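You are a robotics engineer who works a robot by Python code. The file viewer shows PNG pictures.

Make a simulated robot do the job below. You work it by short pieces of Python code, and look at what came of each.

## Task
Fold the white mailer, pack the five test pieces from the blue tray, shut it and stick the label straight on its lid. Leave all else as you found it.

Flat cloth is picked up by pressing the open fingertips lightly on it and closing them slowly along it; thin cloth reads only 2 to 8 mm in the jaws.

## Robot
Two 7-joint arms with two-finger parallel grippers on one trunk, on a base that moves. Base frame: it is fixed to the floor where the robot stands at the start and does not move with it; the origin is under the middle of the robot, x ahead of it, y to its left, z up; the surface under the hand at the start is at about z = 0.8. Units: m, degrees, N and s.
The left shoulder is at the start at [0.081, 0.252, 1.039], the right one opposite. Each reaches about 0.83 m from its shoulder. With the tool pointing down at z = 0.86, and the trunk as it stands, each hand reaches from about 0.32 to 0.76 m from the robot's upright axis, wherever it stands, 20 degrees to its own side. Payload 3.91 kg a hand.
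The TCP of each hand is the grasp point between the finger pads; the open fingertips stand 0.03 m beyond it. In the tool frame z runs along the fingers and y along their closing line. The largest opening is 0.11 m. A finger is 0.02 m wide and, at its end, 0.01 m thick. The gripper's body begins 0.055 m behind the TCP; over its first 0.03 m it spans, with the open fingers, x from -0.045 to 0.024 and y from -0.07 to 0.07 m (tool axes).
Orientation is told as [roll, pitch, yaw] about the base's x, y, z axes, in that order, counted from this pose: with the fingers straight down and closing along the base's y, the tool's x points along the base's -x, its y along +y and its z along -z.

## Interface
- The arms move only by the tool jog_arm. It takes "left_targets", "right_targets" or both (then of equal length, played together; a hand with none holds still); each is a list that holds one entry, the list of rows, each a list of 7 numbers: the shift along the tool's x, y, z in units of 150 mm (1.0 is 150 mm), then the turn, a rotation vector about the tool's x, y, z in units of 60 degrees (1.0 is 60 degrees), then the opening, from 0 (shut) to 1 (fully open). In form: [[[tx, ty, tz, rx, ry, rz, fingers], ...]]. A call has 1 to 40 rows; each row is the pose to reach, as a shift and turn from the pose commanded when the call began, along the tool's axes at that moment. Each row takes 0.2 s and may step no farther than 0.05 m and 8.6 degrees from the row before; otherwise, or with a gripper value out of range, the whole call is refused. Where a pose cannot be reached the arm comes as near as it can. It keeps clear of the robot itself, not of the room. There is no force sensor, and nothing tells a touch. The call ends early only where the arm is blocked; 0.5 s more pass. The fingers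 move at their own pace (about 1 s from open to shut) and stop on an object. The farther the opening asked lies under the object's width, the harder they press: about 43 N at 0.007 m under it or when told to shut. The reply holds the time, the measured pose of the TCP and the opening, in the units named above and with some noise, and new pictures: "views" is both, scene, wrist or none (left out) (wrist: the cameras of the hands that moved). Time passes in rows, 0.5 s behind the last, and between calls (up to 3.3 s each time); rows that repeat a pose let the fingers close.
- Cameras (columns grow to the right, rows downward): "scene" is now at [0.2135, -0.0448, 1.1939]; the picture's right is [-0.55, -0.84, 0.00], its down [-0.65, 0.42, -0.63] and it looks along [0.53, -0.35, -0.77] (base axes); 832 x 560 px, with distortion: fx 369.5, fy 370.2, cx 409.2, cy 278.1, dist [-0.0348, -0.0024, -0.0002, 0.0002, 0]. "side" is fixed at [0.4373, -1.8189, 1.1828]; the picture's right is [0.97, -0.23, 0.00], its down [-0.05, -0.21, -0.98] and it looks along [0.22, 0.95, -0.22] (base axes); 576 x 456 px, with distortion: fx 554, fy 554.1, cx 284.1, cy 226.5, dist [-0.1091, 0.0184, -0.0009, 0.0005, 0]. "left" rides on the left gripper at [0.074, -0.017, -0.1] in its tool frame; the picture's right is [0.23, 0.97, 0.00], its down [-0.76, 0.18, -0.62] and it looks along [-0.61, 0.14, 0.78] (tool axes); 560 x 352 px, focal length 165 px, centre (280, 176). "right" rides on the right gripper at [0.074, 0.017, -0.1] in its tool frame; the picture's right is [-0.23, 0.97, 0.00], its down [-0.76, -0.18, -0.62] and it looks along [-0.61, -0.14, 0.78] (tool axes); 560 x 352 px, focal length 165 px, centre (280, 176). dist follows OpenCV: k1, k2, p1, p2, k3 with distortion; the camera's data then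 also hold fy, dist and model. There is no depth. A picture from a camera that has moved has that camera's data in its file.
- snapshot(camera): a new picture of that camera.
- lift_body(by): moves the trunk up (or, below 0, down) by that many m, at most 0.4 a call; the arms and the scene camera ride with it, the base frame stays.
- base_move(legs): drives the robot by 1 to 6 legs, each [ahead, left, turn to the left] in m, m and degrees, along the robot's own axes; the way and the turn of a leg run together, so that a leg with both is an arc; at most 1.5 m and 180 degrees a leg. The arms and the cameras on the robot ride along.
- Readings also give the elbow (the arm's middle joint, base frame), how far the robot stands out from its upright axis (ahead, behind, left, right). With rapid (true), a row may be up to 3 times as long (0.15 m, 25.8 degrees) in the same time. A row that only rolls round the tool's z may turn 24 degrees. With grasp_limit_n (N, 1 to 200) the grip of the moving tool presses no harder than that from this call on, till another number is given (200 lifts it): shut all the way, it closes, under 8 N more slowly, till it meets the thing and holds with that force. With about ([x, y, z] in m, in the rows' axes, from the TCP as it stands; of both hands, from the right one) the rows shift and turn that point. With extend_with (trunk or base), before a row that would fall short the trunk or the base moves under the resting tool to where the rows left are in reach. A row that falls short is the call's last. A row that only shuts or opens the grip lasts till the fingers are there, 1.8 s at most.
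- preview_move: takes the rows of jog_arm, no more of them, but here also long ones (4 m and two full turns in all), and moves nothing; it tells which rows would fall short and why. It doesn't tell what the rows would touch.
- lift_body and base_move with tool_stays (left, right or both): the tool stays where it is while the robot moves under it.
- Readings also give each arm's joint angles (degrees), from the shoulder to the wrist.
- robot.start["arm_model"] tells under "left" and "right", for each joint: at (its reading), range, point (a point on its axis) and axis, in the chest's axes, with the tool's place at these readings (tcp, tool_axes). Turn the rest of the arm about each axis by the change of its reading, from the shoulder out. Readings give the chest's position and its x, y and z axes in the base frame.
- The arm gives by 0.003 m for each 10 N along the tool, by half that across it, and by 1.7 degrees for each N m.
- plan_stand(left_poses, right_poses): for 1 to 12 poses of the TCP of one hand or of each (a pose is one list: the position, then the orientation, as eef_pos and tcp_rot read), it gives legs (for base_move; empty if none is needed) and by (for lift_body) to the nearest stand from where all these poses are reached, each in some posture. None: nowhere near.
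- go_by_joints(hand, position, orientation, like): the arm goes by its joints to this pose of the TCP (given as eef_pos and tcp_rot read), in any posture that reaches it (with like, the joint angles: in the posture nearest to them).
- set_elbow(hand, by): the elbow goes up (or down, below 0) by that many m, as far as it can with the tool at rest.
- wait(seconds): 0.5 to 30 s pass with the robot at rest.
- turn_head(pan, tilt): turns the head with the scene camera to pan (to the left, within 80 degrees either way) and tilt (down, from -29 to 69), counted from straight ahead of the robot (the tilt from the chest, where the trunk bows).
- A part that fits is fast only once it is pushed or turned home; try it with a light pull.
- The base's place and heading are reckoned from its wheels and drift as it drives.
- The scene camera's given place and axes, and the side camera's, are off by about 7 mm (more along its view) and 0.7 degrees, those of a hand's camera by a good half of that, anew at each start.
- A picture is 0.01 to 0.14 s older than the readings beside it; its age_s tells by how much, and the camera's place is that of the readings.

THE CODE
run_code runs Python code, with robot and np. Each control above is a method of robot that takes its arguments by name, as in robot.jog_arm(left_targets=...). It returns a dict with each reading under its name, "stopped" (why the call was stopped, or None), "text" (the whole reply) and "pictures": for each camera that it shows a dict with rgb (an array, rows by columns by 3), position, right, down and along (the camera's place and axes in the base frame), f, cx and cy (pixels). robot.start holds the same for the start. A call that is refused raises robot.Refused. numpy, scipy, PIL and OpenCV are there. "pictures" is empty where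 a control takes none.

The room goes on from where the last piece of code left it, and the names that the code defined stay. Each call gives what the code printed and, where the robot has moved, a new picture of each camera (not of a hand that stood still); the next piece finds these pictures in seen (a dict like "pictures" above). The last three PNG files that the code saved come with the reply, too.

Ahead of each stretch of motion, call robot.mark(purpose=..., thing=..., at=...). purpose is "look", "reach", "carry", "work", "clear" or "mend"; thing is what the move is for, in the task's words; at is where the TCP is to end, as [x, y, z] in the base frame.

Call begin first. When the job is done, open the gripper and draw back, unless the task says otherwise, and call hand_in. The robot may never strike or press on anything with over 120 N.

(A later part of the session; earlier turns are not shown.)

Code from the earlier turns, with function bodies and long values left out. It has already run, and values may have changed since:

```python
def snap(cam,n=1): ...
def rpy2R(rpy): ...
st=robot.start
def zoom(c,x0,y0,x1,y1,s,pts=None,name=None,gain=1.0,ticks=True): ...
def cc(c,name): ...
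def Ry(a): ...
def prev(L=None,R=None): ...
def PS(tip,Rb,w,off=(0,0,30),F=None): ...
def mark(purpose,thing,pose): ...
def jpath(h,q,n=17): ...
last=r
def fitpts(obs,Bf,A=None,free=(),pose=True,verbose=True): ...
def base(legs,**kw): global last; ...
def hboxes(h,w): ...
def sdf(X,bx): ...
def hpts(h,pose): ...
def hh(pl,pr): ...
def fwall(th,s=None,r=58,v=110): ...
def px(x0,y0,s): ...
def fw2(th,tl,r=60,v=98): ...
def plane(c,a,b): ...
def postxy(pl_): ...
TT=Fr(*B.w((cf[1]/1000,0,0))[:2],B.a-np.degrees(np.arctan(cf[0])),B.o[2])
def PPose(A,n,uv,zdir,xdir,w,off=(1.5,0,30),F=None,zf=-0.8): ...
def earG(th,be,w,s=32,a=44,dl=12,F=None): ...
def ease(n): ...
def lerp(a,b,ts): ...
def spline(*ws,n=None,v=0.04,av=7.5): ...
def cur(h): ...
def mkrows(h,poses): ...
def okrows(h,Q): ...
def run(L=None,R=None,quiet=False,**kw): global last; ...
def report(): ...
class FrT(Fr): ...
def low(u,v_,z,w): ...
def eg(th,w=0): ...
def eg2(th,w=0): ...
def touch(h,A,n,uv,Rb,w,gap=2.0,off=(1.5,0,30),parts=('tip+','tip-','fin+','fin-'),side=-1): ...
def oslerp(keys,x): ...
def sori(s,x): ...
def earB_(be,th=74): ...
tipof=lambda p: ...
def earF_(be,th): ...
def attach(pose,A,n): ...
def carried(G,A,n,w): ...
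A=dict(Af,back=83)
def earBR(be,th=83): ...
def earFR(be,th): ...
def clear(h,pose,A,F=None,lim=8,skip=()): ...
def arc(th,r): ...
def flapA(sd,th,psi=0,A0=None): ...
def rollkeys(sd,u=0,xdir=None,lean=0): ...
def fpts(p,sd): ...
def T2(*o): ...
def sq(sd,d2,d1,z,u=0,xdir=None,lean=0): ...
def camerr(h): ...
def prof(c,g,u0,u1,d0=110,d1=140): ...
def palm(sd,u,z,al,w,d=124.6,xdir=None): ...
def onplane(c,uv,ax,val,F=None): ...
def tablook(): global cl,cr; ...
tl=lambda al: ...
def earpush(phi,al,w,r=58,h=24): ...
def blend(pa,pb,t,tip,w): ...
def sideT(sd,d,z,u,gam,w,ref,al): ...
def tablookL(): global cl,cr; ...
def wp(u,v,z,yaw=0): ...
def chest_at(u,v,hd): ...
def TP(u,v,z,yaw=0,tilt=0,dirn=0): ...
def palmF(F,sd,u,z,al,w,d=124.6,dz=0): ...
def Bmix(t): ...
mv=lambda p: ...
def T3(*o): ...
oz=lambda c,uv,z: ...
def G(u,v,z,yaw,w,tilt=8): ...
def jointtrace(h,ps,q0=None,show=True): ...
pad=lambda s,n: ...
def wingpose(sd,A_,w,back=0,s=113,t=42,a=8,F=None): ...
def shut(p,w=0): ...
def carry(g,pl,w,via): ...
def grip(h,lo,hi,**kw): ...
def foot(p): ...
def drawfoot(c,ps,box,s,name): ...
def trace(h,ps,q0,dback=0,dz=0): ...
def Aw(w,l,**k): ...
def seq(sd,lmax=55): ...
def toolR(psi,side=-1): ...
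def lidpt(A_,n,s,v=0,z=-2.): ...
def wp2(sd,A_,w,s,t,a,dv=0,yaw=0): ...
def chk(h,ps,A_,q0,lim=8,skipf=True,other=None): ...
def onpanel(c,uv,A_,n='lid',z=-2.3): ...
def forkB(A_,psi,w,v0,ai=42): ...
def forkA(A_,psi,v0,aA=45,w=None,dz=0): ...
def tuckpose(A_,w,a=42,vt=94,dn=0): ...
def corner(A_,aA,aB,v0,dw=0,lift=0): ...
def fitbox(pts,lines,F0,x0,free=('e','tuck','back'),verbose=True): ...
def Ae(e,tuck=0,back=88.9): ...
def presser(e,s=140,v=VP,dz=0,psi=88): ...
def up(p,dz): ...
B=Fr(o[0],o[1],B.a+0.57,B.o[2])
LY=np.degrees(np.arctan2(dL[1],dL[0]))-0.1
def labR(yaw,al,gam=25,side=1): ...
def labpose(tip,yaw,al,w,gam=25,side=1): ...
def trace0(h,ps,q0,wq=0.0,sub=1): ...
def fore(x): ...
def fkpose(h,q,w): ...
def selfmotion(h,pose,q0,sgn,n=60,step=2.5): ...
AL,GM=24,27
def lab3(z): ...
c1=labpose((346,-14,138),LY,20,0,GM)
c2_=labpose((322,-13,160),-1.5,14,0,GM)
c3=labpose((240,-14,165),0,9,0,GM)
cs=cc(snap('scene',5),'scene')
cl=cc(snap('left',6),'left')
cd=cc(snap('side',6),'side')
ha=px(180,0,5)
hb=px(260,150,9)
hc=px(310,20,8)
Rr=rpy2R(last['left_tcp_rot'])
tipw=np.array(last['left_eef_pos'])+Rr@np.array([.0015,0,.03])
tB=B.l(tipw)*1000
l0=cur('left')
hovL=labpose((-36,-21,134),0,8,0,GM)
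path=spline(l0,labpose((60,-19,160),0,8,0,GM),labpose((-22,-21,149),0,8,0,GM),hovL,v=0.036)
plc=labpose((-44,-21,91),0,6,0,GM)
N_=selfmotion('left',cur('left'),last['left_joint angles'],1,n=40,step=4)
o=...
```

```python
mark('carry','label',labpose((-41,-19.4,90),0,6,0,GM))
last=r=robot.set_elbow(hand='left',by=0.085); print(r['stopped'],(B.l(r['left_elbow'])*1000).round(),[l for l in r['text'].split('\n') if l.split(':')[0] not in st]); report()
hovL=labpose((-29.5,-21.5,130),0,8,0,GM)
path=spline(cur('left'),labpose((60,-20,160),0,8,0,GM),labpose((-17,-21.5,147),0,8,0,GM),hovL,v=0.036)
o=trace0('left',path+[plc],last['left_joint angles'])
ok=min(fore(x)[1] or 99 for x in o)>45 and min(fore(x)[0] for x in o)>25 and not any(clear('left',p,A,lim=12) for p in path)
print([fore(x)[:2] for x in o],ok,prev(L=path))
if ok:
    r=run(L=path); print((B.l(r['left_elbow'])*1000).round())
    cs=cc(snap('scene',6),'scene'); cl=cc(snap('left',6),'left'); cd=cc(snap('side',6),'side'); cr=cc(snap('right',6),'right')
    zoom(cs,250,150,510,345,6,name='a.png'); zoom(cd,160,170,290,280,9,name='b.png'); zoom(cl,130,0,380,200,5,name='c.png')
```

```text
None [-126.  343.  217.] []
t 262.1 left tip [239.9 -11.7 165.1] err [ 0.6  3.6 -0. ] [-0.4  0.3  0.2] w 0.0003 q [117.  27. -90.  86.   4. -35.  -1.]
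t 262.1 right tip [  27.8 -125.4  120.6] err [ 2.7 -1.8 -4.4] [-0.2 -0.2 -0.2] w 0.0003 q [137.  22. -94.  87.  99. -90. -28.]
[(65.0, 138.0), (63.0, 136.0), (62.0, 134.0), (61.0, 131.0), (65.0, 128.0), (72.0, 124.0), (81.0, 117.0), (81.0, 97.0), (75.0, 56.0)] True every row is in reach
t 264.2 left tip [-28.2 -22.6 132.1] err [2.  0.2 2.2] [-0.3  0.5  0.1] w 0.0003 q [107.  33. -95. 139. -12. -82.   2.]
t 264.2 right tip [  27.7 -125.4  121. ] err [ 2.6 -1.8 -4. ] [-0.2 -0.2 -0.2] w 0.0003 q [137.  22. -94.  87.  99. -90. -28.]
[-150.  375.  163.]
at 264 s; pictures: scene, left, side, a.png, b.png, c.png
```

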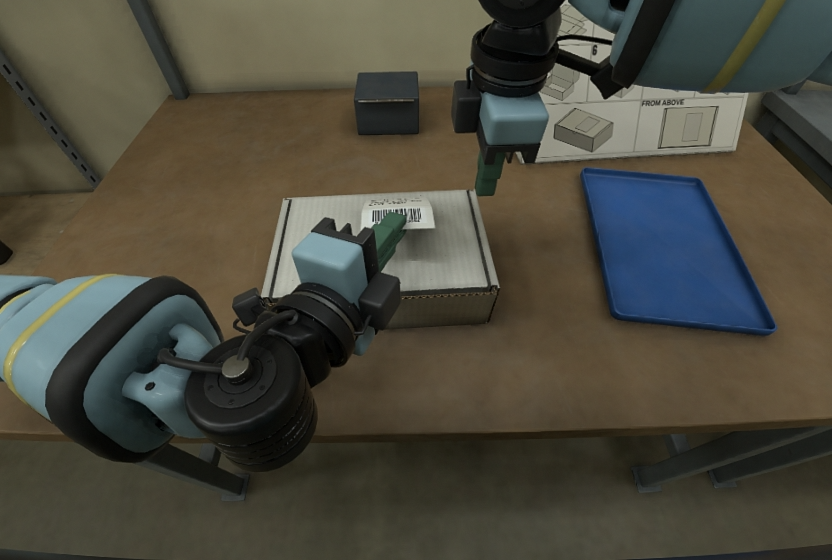

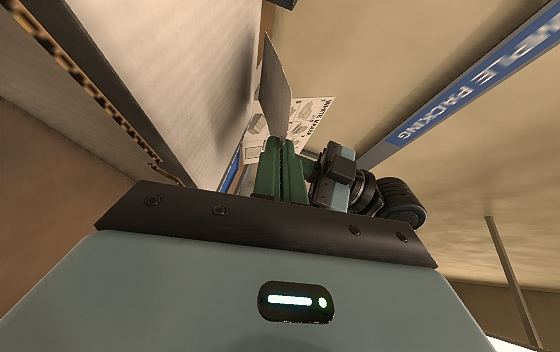

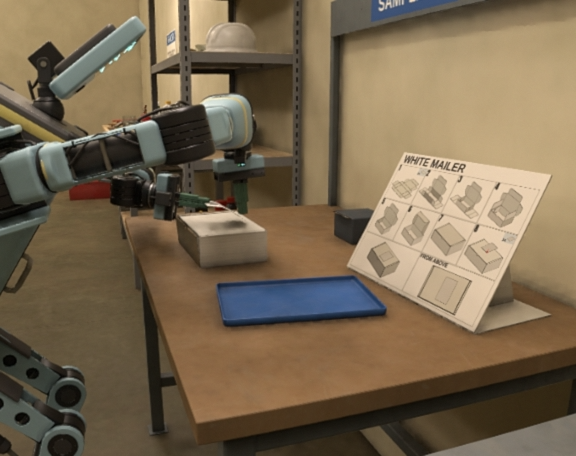

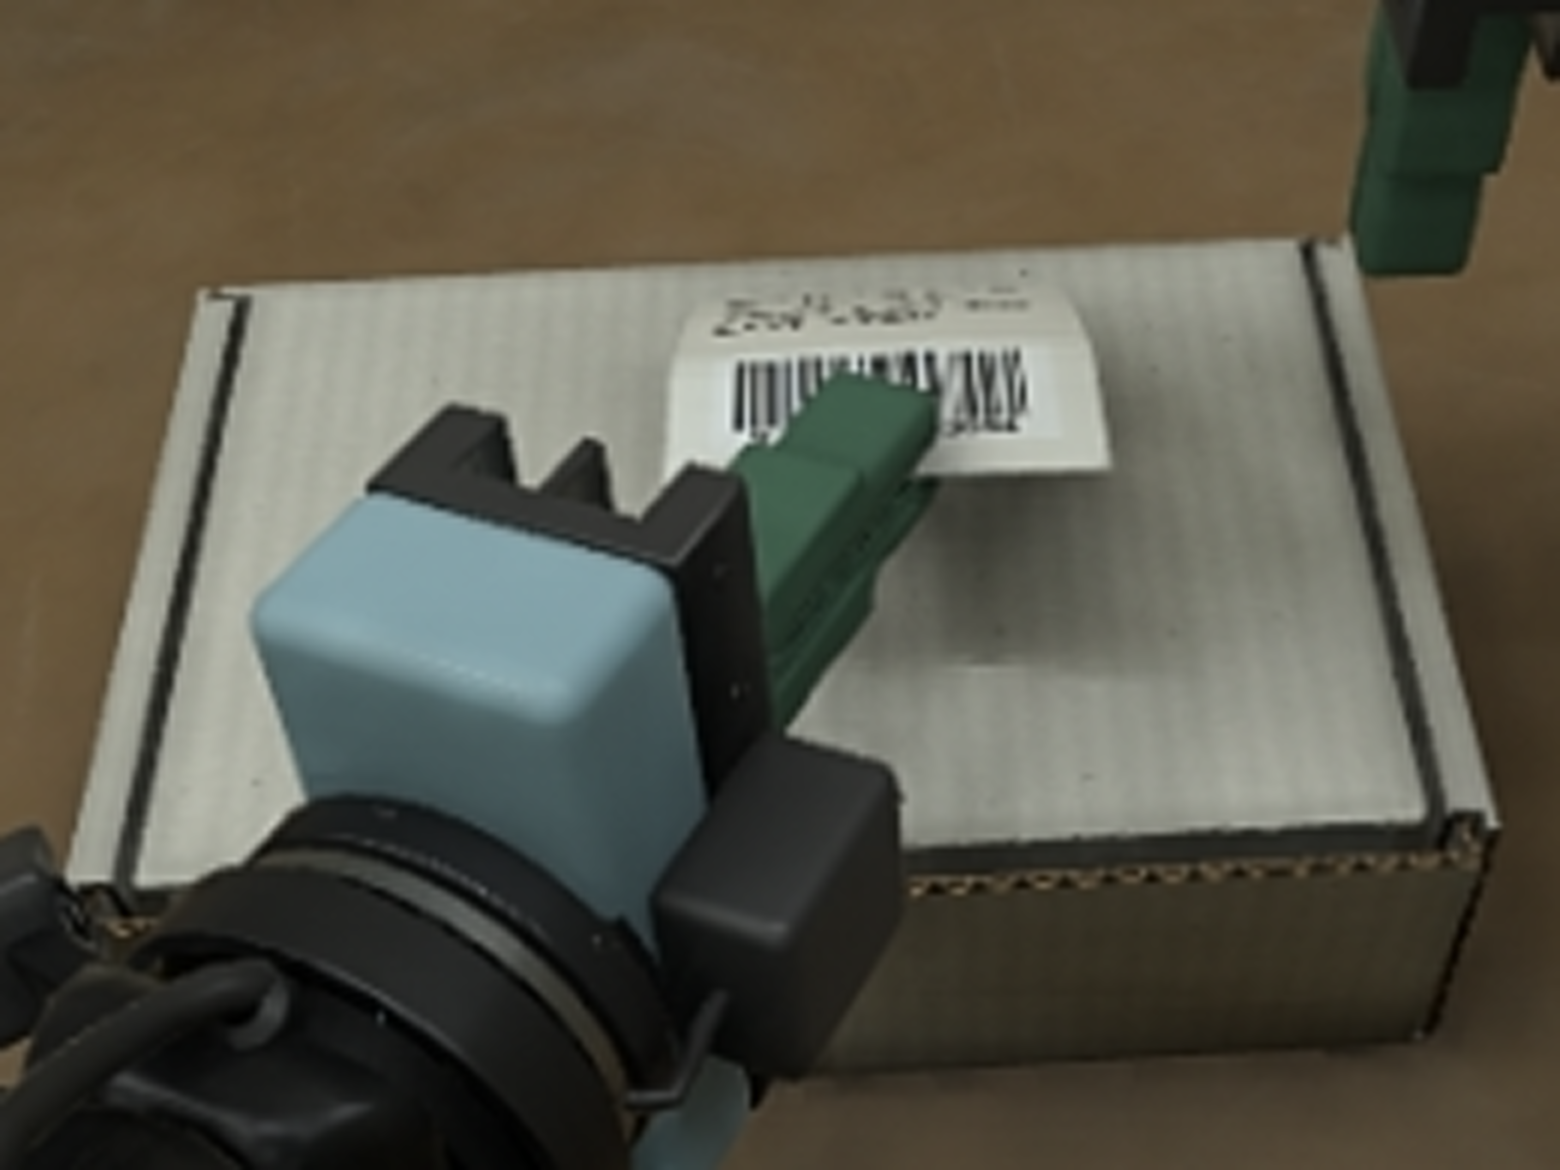

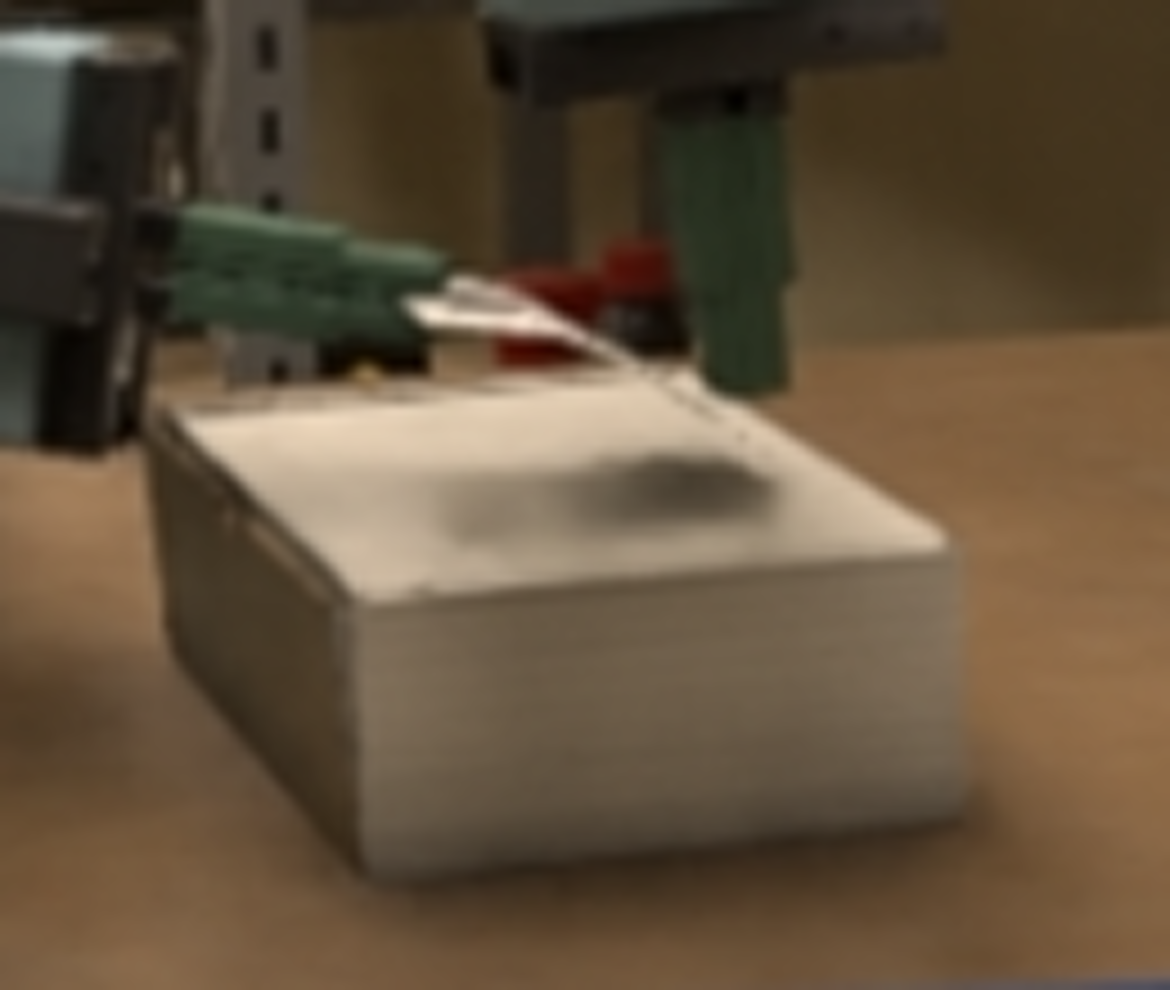

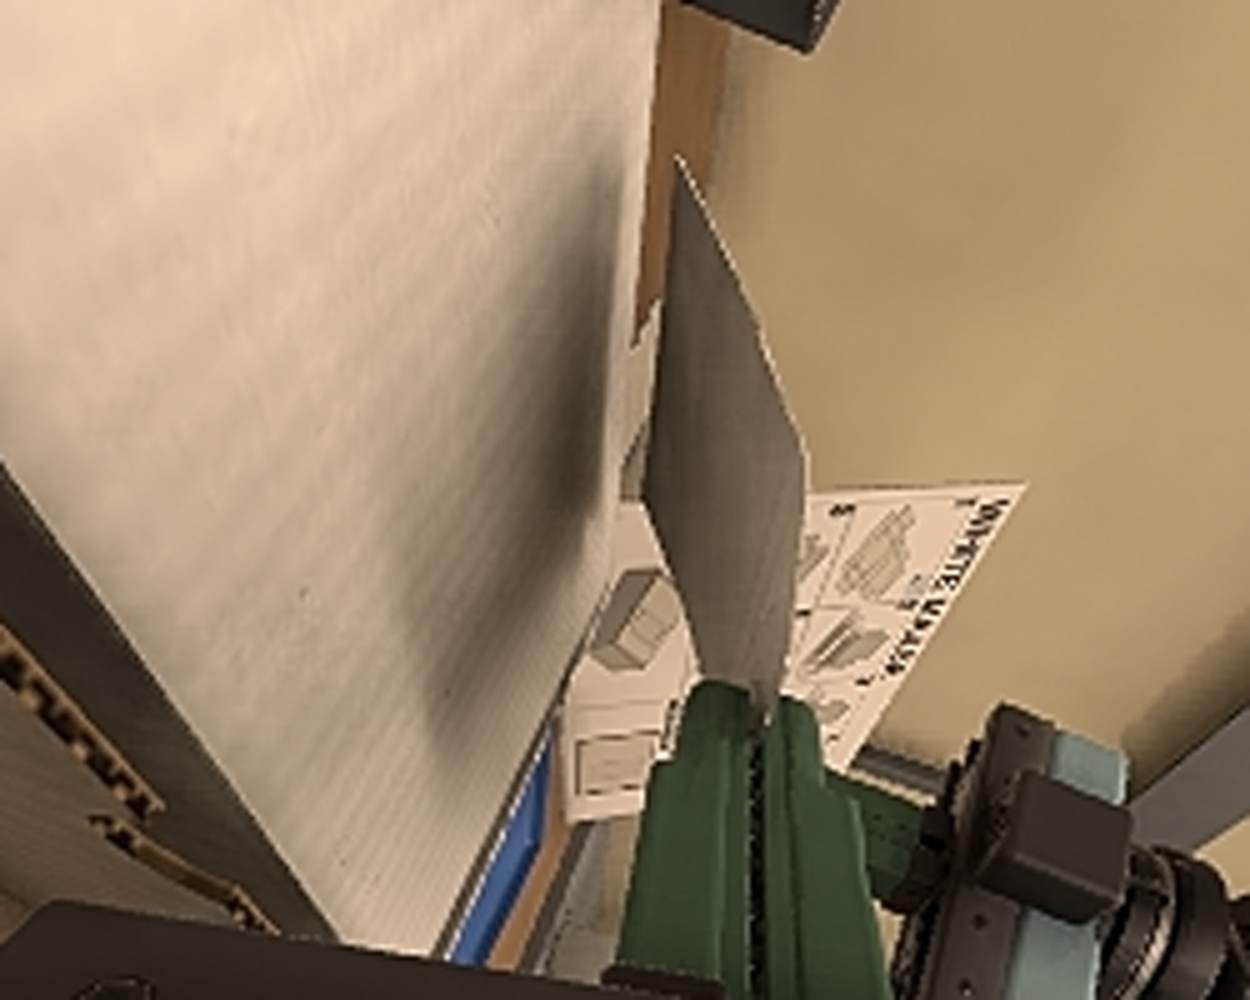

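```python
def enh(c,x0,y0,x1,y1,s,lo,hi,name,pts=None):
    c2=dict(c); c2['rgb']=np.clip((c['rgb'].astype(float)-lo)/(hi-lo)*255,0,255).astype(np.uint8); zoom(c2,x0,y0,x1,y1,s,name=name,pts=pts)
enh(cs,350,185,450,240,14,110,190,'a.png')
zoom(cr,200,90,420,210,6,name='b.png')
fs=px(250,150,6)
Q=dict(lidFL=oz(cs,fs(133,888),75.5),lidBL=oz(cs,fs(250,297),77),lidFR=oz(cs,fs(1427,820),75.5),lidBR=oz(cs,fs(1300,245),77),wFL=oz(cs,fs(67,888),77),wBL=oz(cs,fs(200,290),77),wFR=oz(cs,fs(1500,822),77),wBR=oz(cs,fs(1350,236),77)); print(Q)
Rr=rpy2R(last['left_tcp_rot']); tB=B.l(np.array(last['left_eef_pos'])+Rr@np.array([.0015,0,.03]))*1000; print(tB)
for n,q,z in [('NR',(1112,468),tB[2]+2.3),('Ledge',(666,470),tB[2]+2),('kR',(1090,340),tB[2]-3),('kL',(672,357),tB[2]-3),('near mid',(925,474),tB[2]+2.3),('FR',(1058,285),tB[2]-40),('FL',(697,302),tB[2]-40)]: print(n,oz(cs,fs(*q),z))
```

```text
{'lidFL': array([-79.8, 116.2,  75.5]), 'lidBL': array([ 77.2, 116.6,  77. ]), 'lidFR': array([ -79.1, -117. ,   75.5]), 'lidBR': array([  78.9, -117.3,   77. ]), 'wFL': array([-80.1, 127.5,  77. ]), 'wBL': array([ 80.4, 128.2,  77. ]), 'wFR': array([ -81.4, -129.6,   77. ]), 'wBR': array([  81.3, -129. ,   77. ])}
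[-27.4897 -21.2586 131.9532]
NR [-45.  -60.2 134.3]
Ledge [-40.3  15.  134. ]
kR [ -7.1 -60.2 129. ]
kL [ -6.7  15.4 129. ]
near mid [-44.4 -28.7 134.3]
FR [ 51.4 -60.2  92. ]
FL [51.1 15.6 92. ]
at 264 s; pictures: a.png, b.png
```

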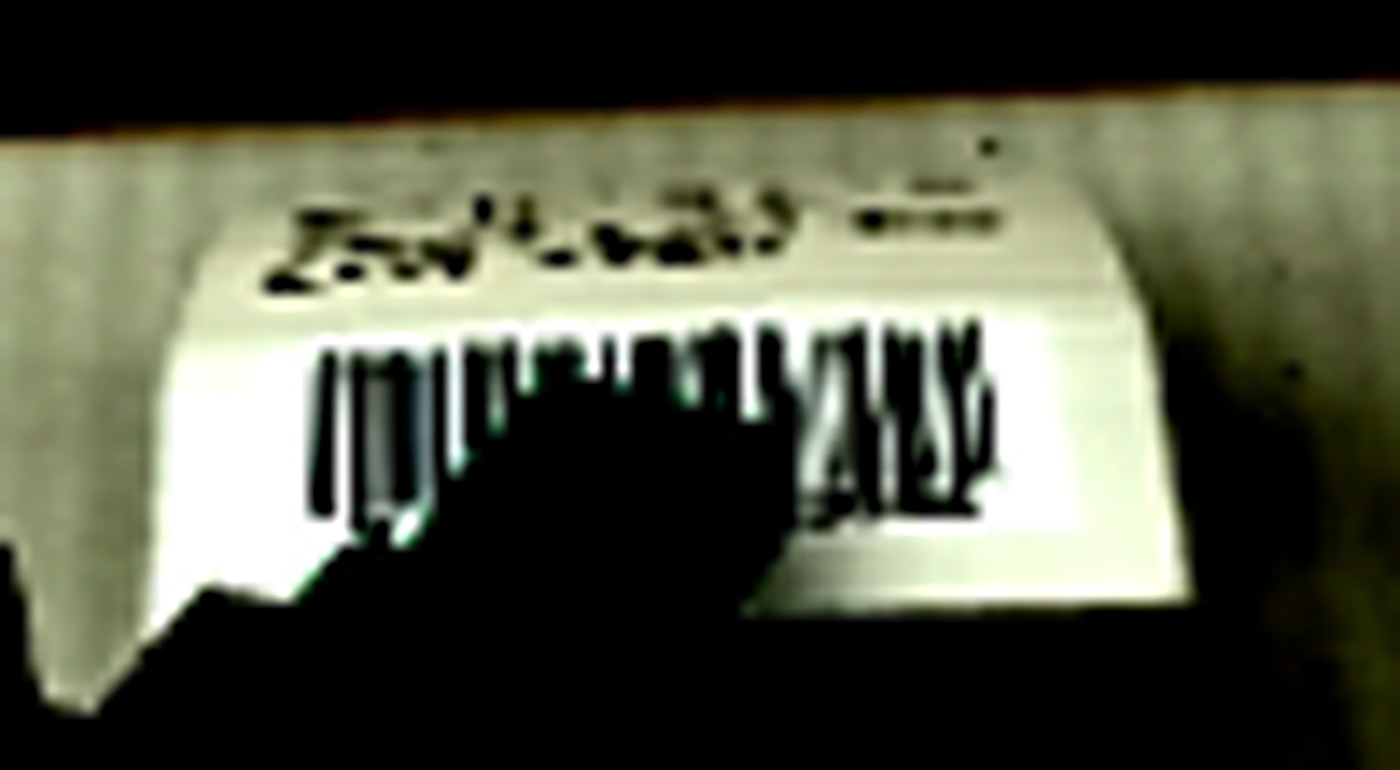

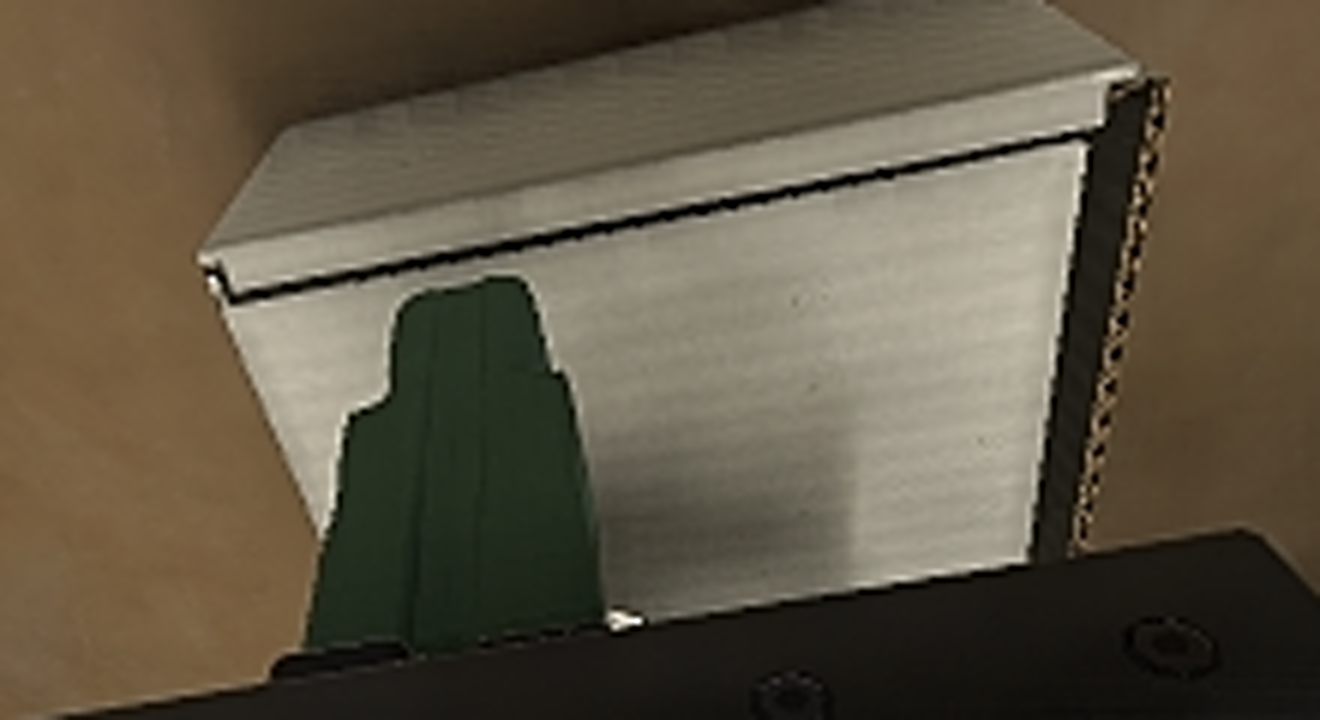

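```python
way=[(-29,126,8),(-29.5,120,8),(-32,113,7.7),(-35.5,106,7.2),(-38,99,6.6),(-39.6,93,6.2),(-40.2,89.5,6)]
lay=[labpose((u-1.3,-18.9,z-1.5),0,al,0,GM) for u,z,al in way]
def dab(u,z,psi=89): return PS((u,-19.6,z),toolR(psi),0,off=(1.5,0,30))
r0=cur('right'); hovR=dab(38,100)
pR=spline(r0,blend(r0,hovR,0.7,(35,-55,122),0),hovR,n=len(lay))
print(prev(L=lay,R=pR),[hh(a,b) for a,b in zip(lay,pR)],clear('left',lay[-1],A,lim=12,skip=('tuck',)),[fore(x)[:2] for x in trace0('left',lay,last['left_joint angles'])][-1])
mark('carry','label',lay[-1])
r=run(L=lay,R=pR)
cs=cc(snap('scene',6),'scene'); cl=cc(snap('left',6),'left'); cd=cc(snap('side',6),'side'); cr=cc(snap('right',6),'right')
zoom(cs,250,150,510,345,6,name='a.png'); zoom(cr,170,30,400,210,5,name='b.png'); zoom(cl,180,0,380,200,5,name='c.png')
```

```text
every row is in reach [86.0, 76.7, 70.5, 68.4, 66.3, 64.5, 64.0] {'front/fin-': 4.5, 'lid/tip-': 4.9, 'lid/fin-': 4.1} (73.0, 53.0)
t 266.0 left tip [-41.1 -19.1  90.8] err [1.  1.  2.8] [-0.5  0.3  0.4] w 0.0003 q [ 101.   33. -101.  137.  -24.  -83.    4.]
t 266.0 right tip [ 37.6 -16.3  98.8] err [-0.6  2.  -1.2] [-0.3 -0.4 -0.3] w 0.0003 q [134.   3. -94.  69. 100. -90. -28.]
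at 266 s; pictures: scene, right, left, side, a.png, b.png, c.png
```

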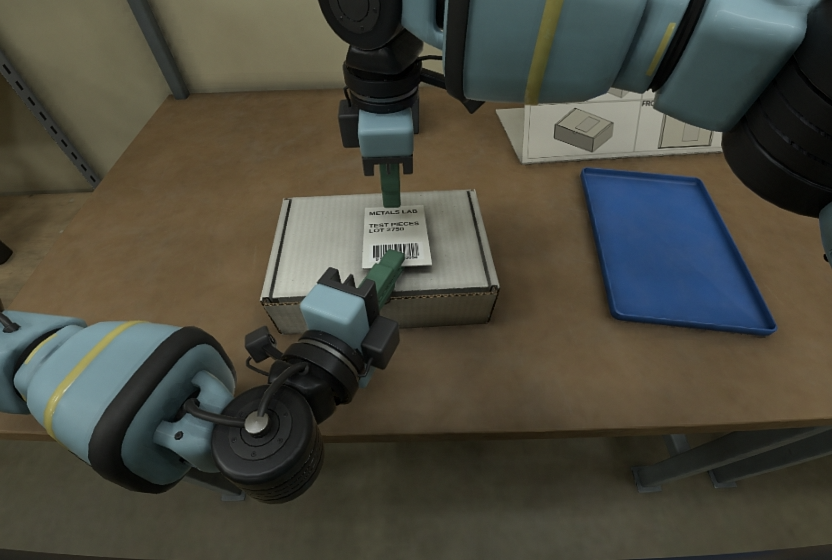

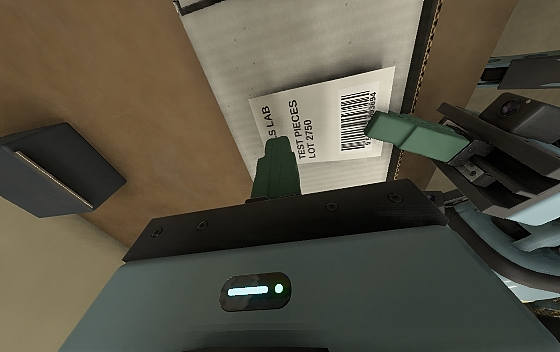

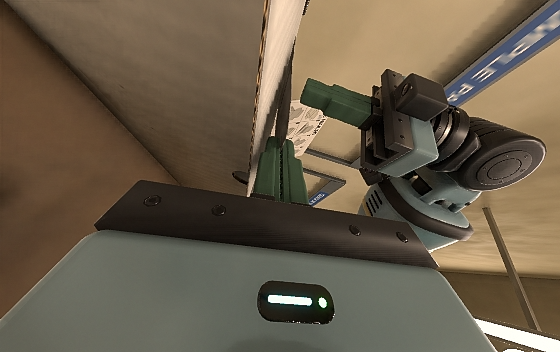

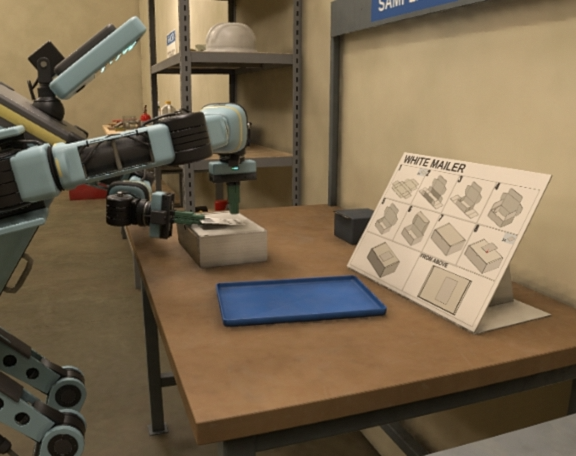

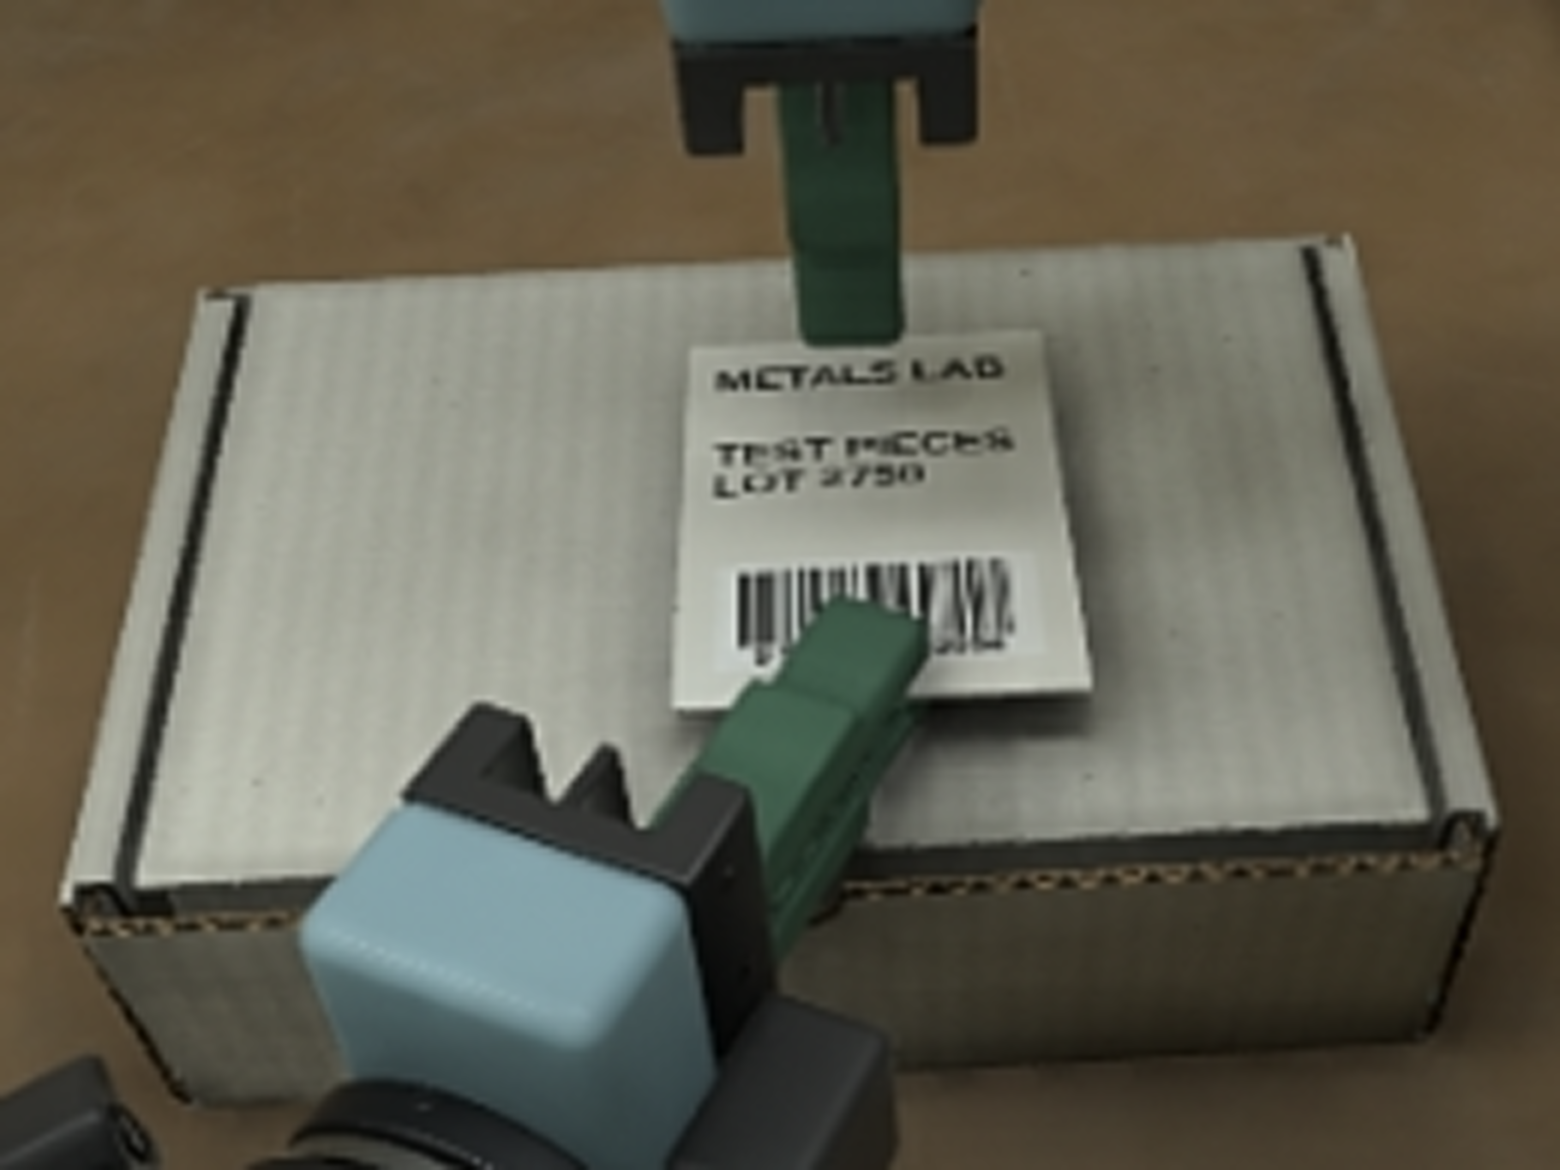

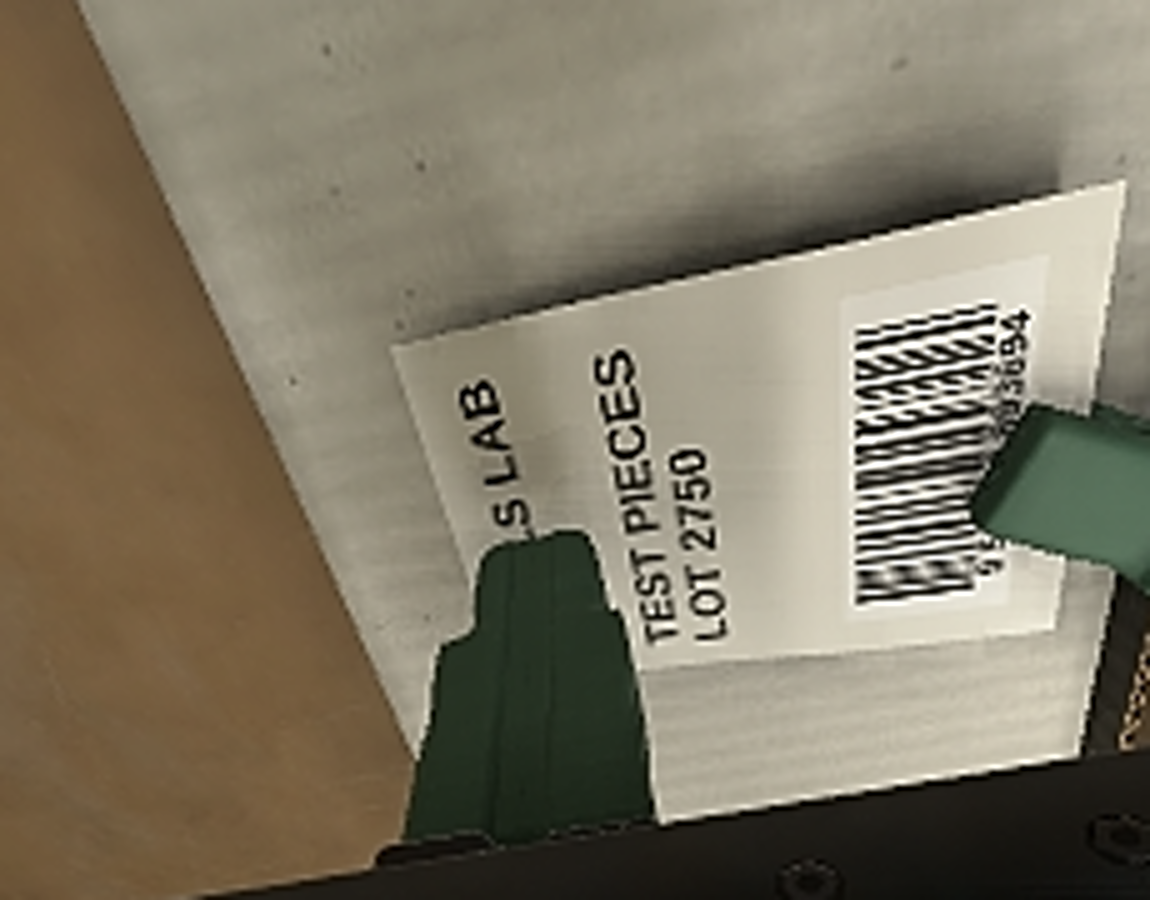

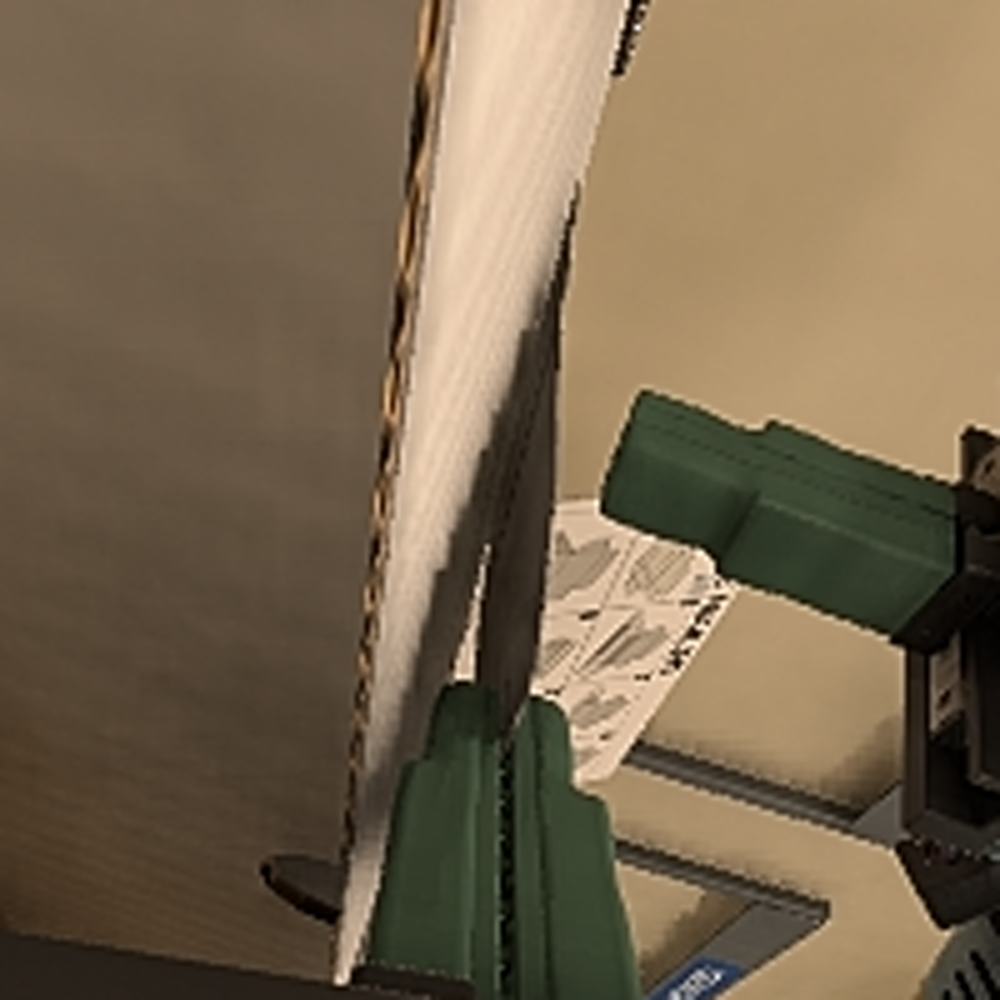

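```python
fs=px(250,150,6); fr=px(170,30,5)
C=np.array([oz(cs,fs(*q),z) for q,z in [((672,710),92.3),((1092,691),92.3),((1043,331),77.3),((692,349),77.3)]]); print(C,C.mean(0))
print('yaw by sides',np.degrees(np.arctan2(*((C[2]+C[3]-C[0]-C[1])[[1,0]]))).round(2),'by ends',np.degrees(np.arctan2(*((C[1]+C[2]-C[0]-C[3])[[0,1]]*[1,-1]))).round(2))
W=np.array([oz(cs,fs(*q),z) for q,z in [((133,888),75.5),((1427,820),75.5),((1300,245),77),((250,297),77)]]); print(W,W.mean(0))
print('lid yaw by sides',np.degrees(np.arctan2(*((W[2]+W[3]-W[0]-W[1])[[1,0]]))).round(2),'by ends',np.degrees(np.arctan2(*((W[1]+W[2]-W[0]-W[3])[[0,1]]*[1,-1]))).round(2))
print('right cam',[oz(cr,fr(*q),z) for q,z in [((1055,628),92.3),((1127,181),92.3),((391,347),77.3)]],[oz(cr,fr(*q),77) for q in [(76,0),(415,758)]])
```

```text
[[-58.8  18.2  92.3]
 [-59.1 -57.2  92.3]
 [ 53.6 -57.6  77.3]
 [ 52.9  18.2  77.3]] [ -2.85 -19.6   84.8 ]
yaw by sides -0.1 by ends 0.15
[[ -79.9  116.1   75.5]
 [ -79.3 -116.9   75.5]
 [  78.7 -117.3   77. ]
 [  77.1  116.6   77. ]] [-0.85  -0.375 76.25 ]
lid yaw by sides 0.02 by ends 0.27
right cam [array([-55.5,  19.3,  92.3]), array([-54.9, -54.8,  92.3]), array([ 56.3, -54.1,  77.3])] [array([  84.2, -107.3,   77. ]), array([83.4, 37. , 77. ])]
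at 266 s; pictures: none, as the robot has not moved
```

```python
def dab(u,z,psi=90): return PS((u,-21,z),toolR(psi),0,off=(1.5,0,30))
l0=cur('left'); t0=B.l(l0[0]+l0[1]@np.array([.0015,0,.03]))*1000
outL=[labpose(t0+[0,0,1.0],0,6,7,GM)]+[labpose(t0+[-d,d*0.25,1.0+d*0.05],0,6,7,GM) for d in (6,17,27,32)]
print(prev(L=outL),[x[0][3].round() for x in trace0('left',outL,last['left_joint angles'])],hh(outL[-1],dab(-41,70)),clear('left',outL[0],A,lim=8,skip=('tuck',)))
mark('work','label',dab(35,74.5))
r=run(R=[dab(36,88),dab(35,80),dab(35,76.5),dab(35,74.3)])
cl=cc(snap('left',4),'left'); zoom(cl,180,0,380,200,5,name='c.png')
```

```text
every row is in reach [np.float64(137.0), np.float64(138.0), np.float64(140.0), np.float64(142.0), np.float64(143.0)] 15.5 {'front/fin-': 2.0, 'lid/tip-': 2.7, 'lid/fin-': 1.7}
t 266.9 left tip [-41.1 -19.   90.8] err [1.  1.1 2.8] [-0.5  0.4  0.4] w 0.0003 q [ 101.   33. -101.  137.  -24.  -83.    4.]
t 266.9 right tip [ 35.9 -19.1  75.3] err [0.8 0.5 1. ] [-0.2 -0.2 -0.2] w 0.0003 q [132.   4. -95.  70.  99. -89. -27.]
at 267 s; pictures: scene, right, side, c.png
```

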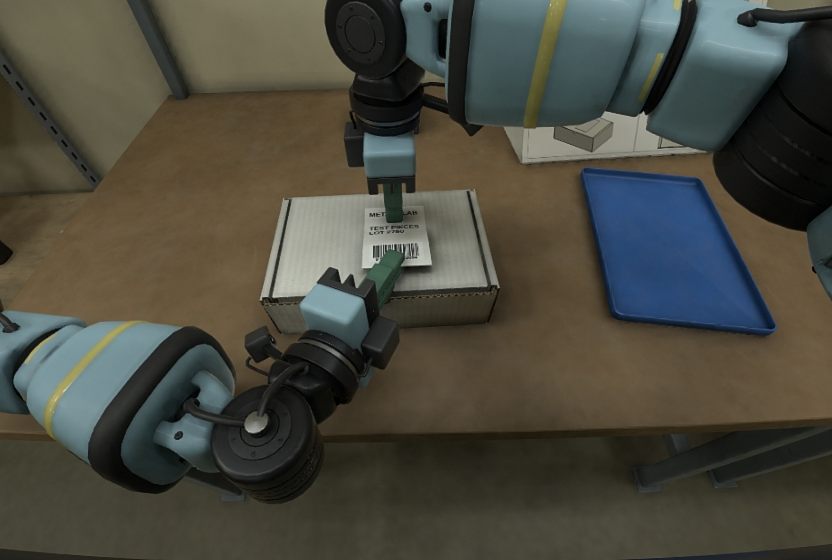

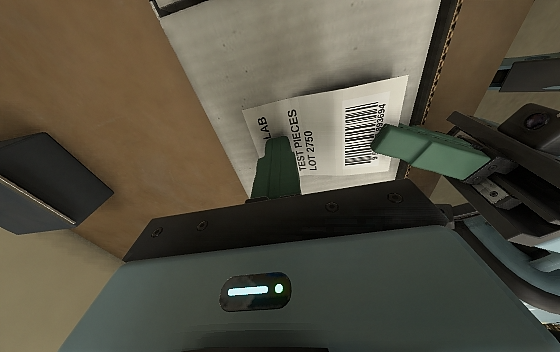

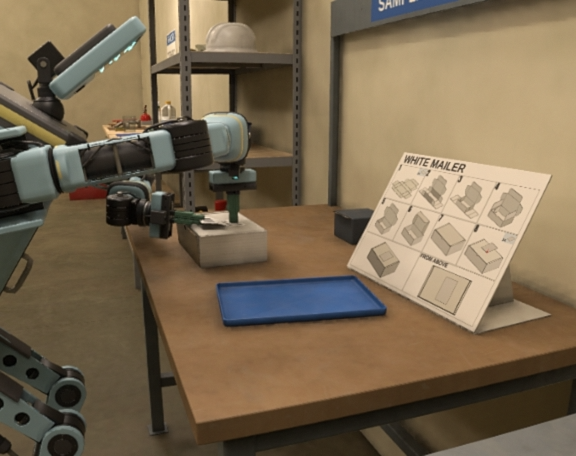

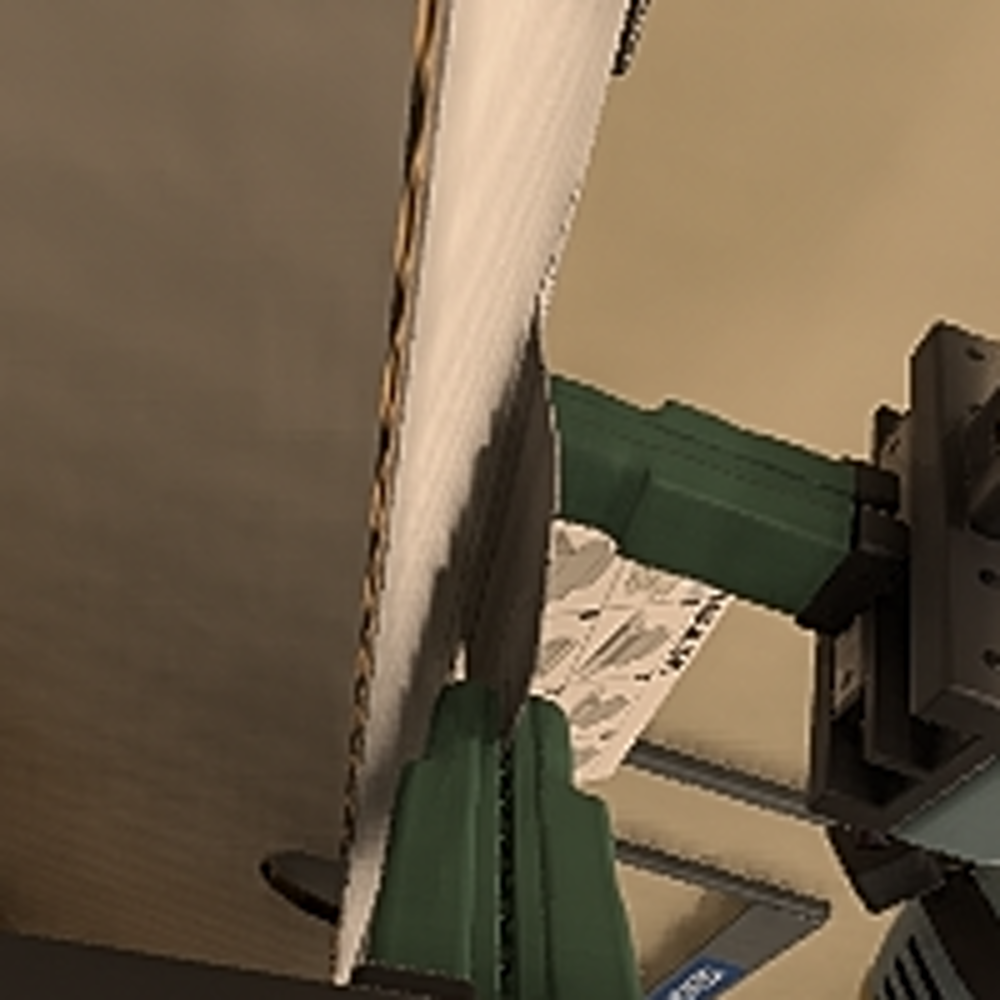

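```python
mark('work','label',dab(35,72.3))
r=run(R=[dab(35,72.3)])
mark('clear','label',outL[-1])
r=run(L=[outL[0]]+outL,grasp_limit_n=200)
cs=cc(snap('scene',4),'scene'); cl=cc(snap('left',4),'left'); cr=cc(snap('right',4),'right')
zoom(cs,250,150,510,345,6,name='a.png'); zoom(cr,200,30,450,210,5,name='b.png'); zoom(cl,180,0,380,200,5,name='c.png')
```

```text
t 267.6 left tip [-41.  -19.1  90.3] err [1.1 1.  2.4] [-0.2  0.4  0.3] w 0.0003 q [ 101.   33. -101.  137.  -24.  -82.    4.]
t 267.6 right tip [ 34.1 -17.8  76. ] err [-1.2  1.7  3.7] [-0.  -0.5 -0.2] w 0.0003 q [132.   4. -96.  70. 100. -88. -28.]
t 269.3 left tip [-75. -12.  94.] err [-0.9  0.1  3.5] [-0.2  0.4  0.3] w 0.0067 q [ 100.   32. -103.  143.  -26.  -88.    2.]
t 269.3 right tip [ 34.1 -17.8  75.9] err [-1.2  1.7  3.6] [-0.  -0.5 -0.2] w 0.0003 q [132.   4. -96.  70. 100. -88. -27.]
at 269 s; pictures: scene, left, side, a.png, b.png, c.png
```

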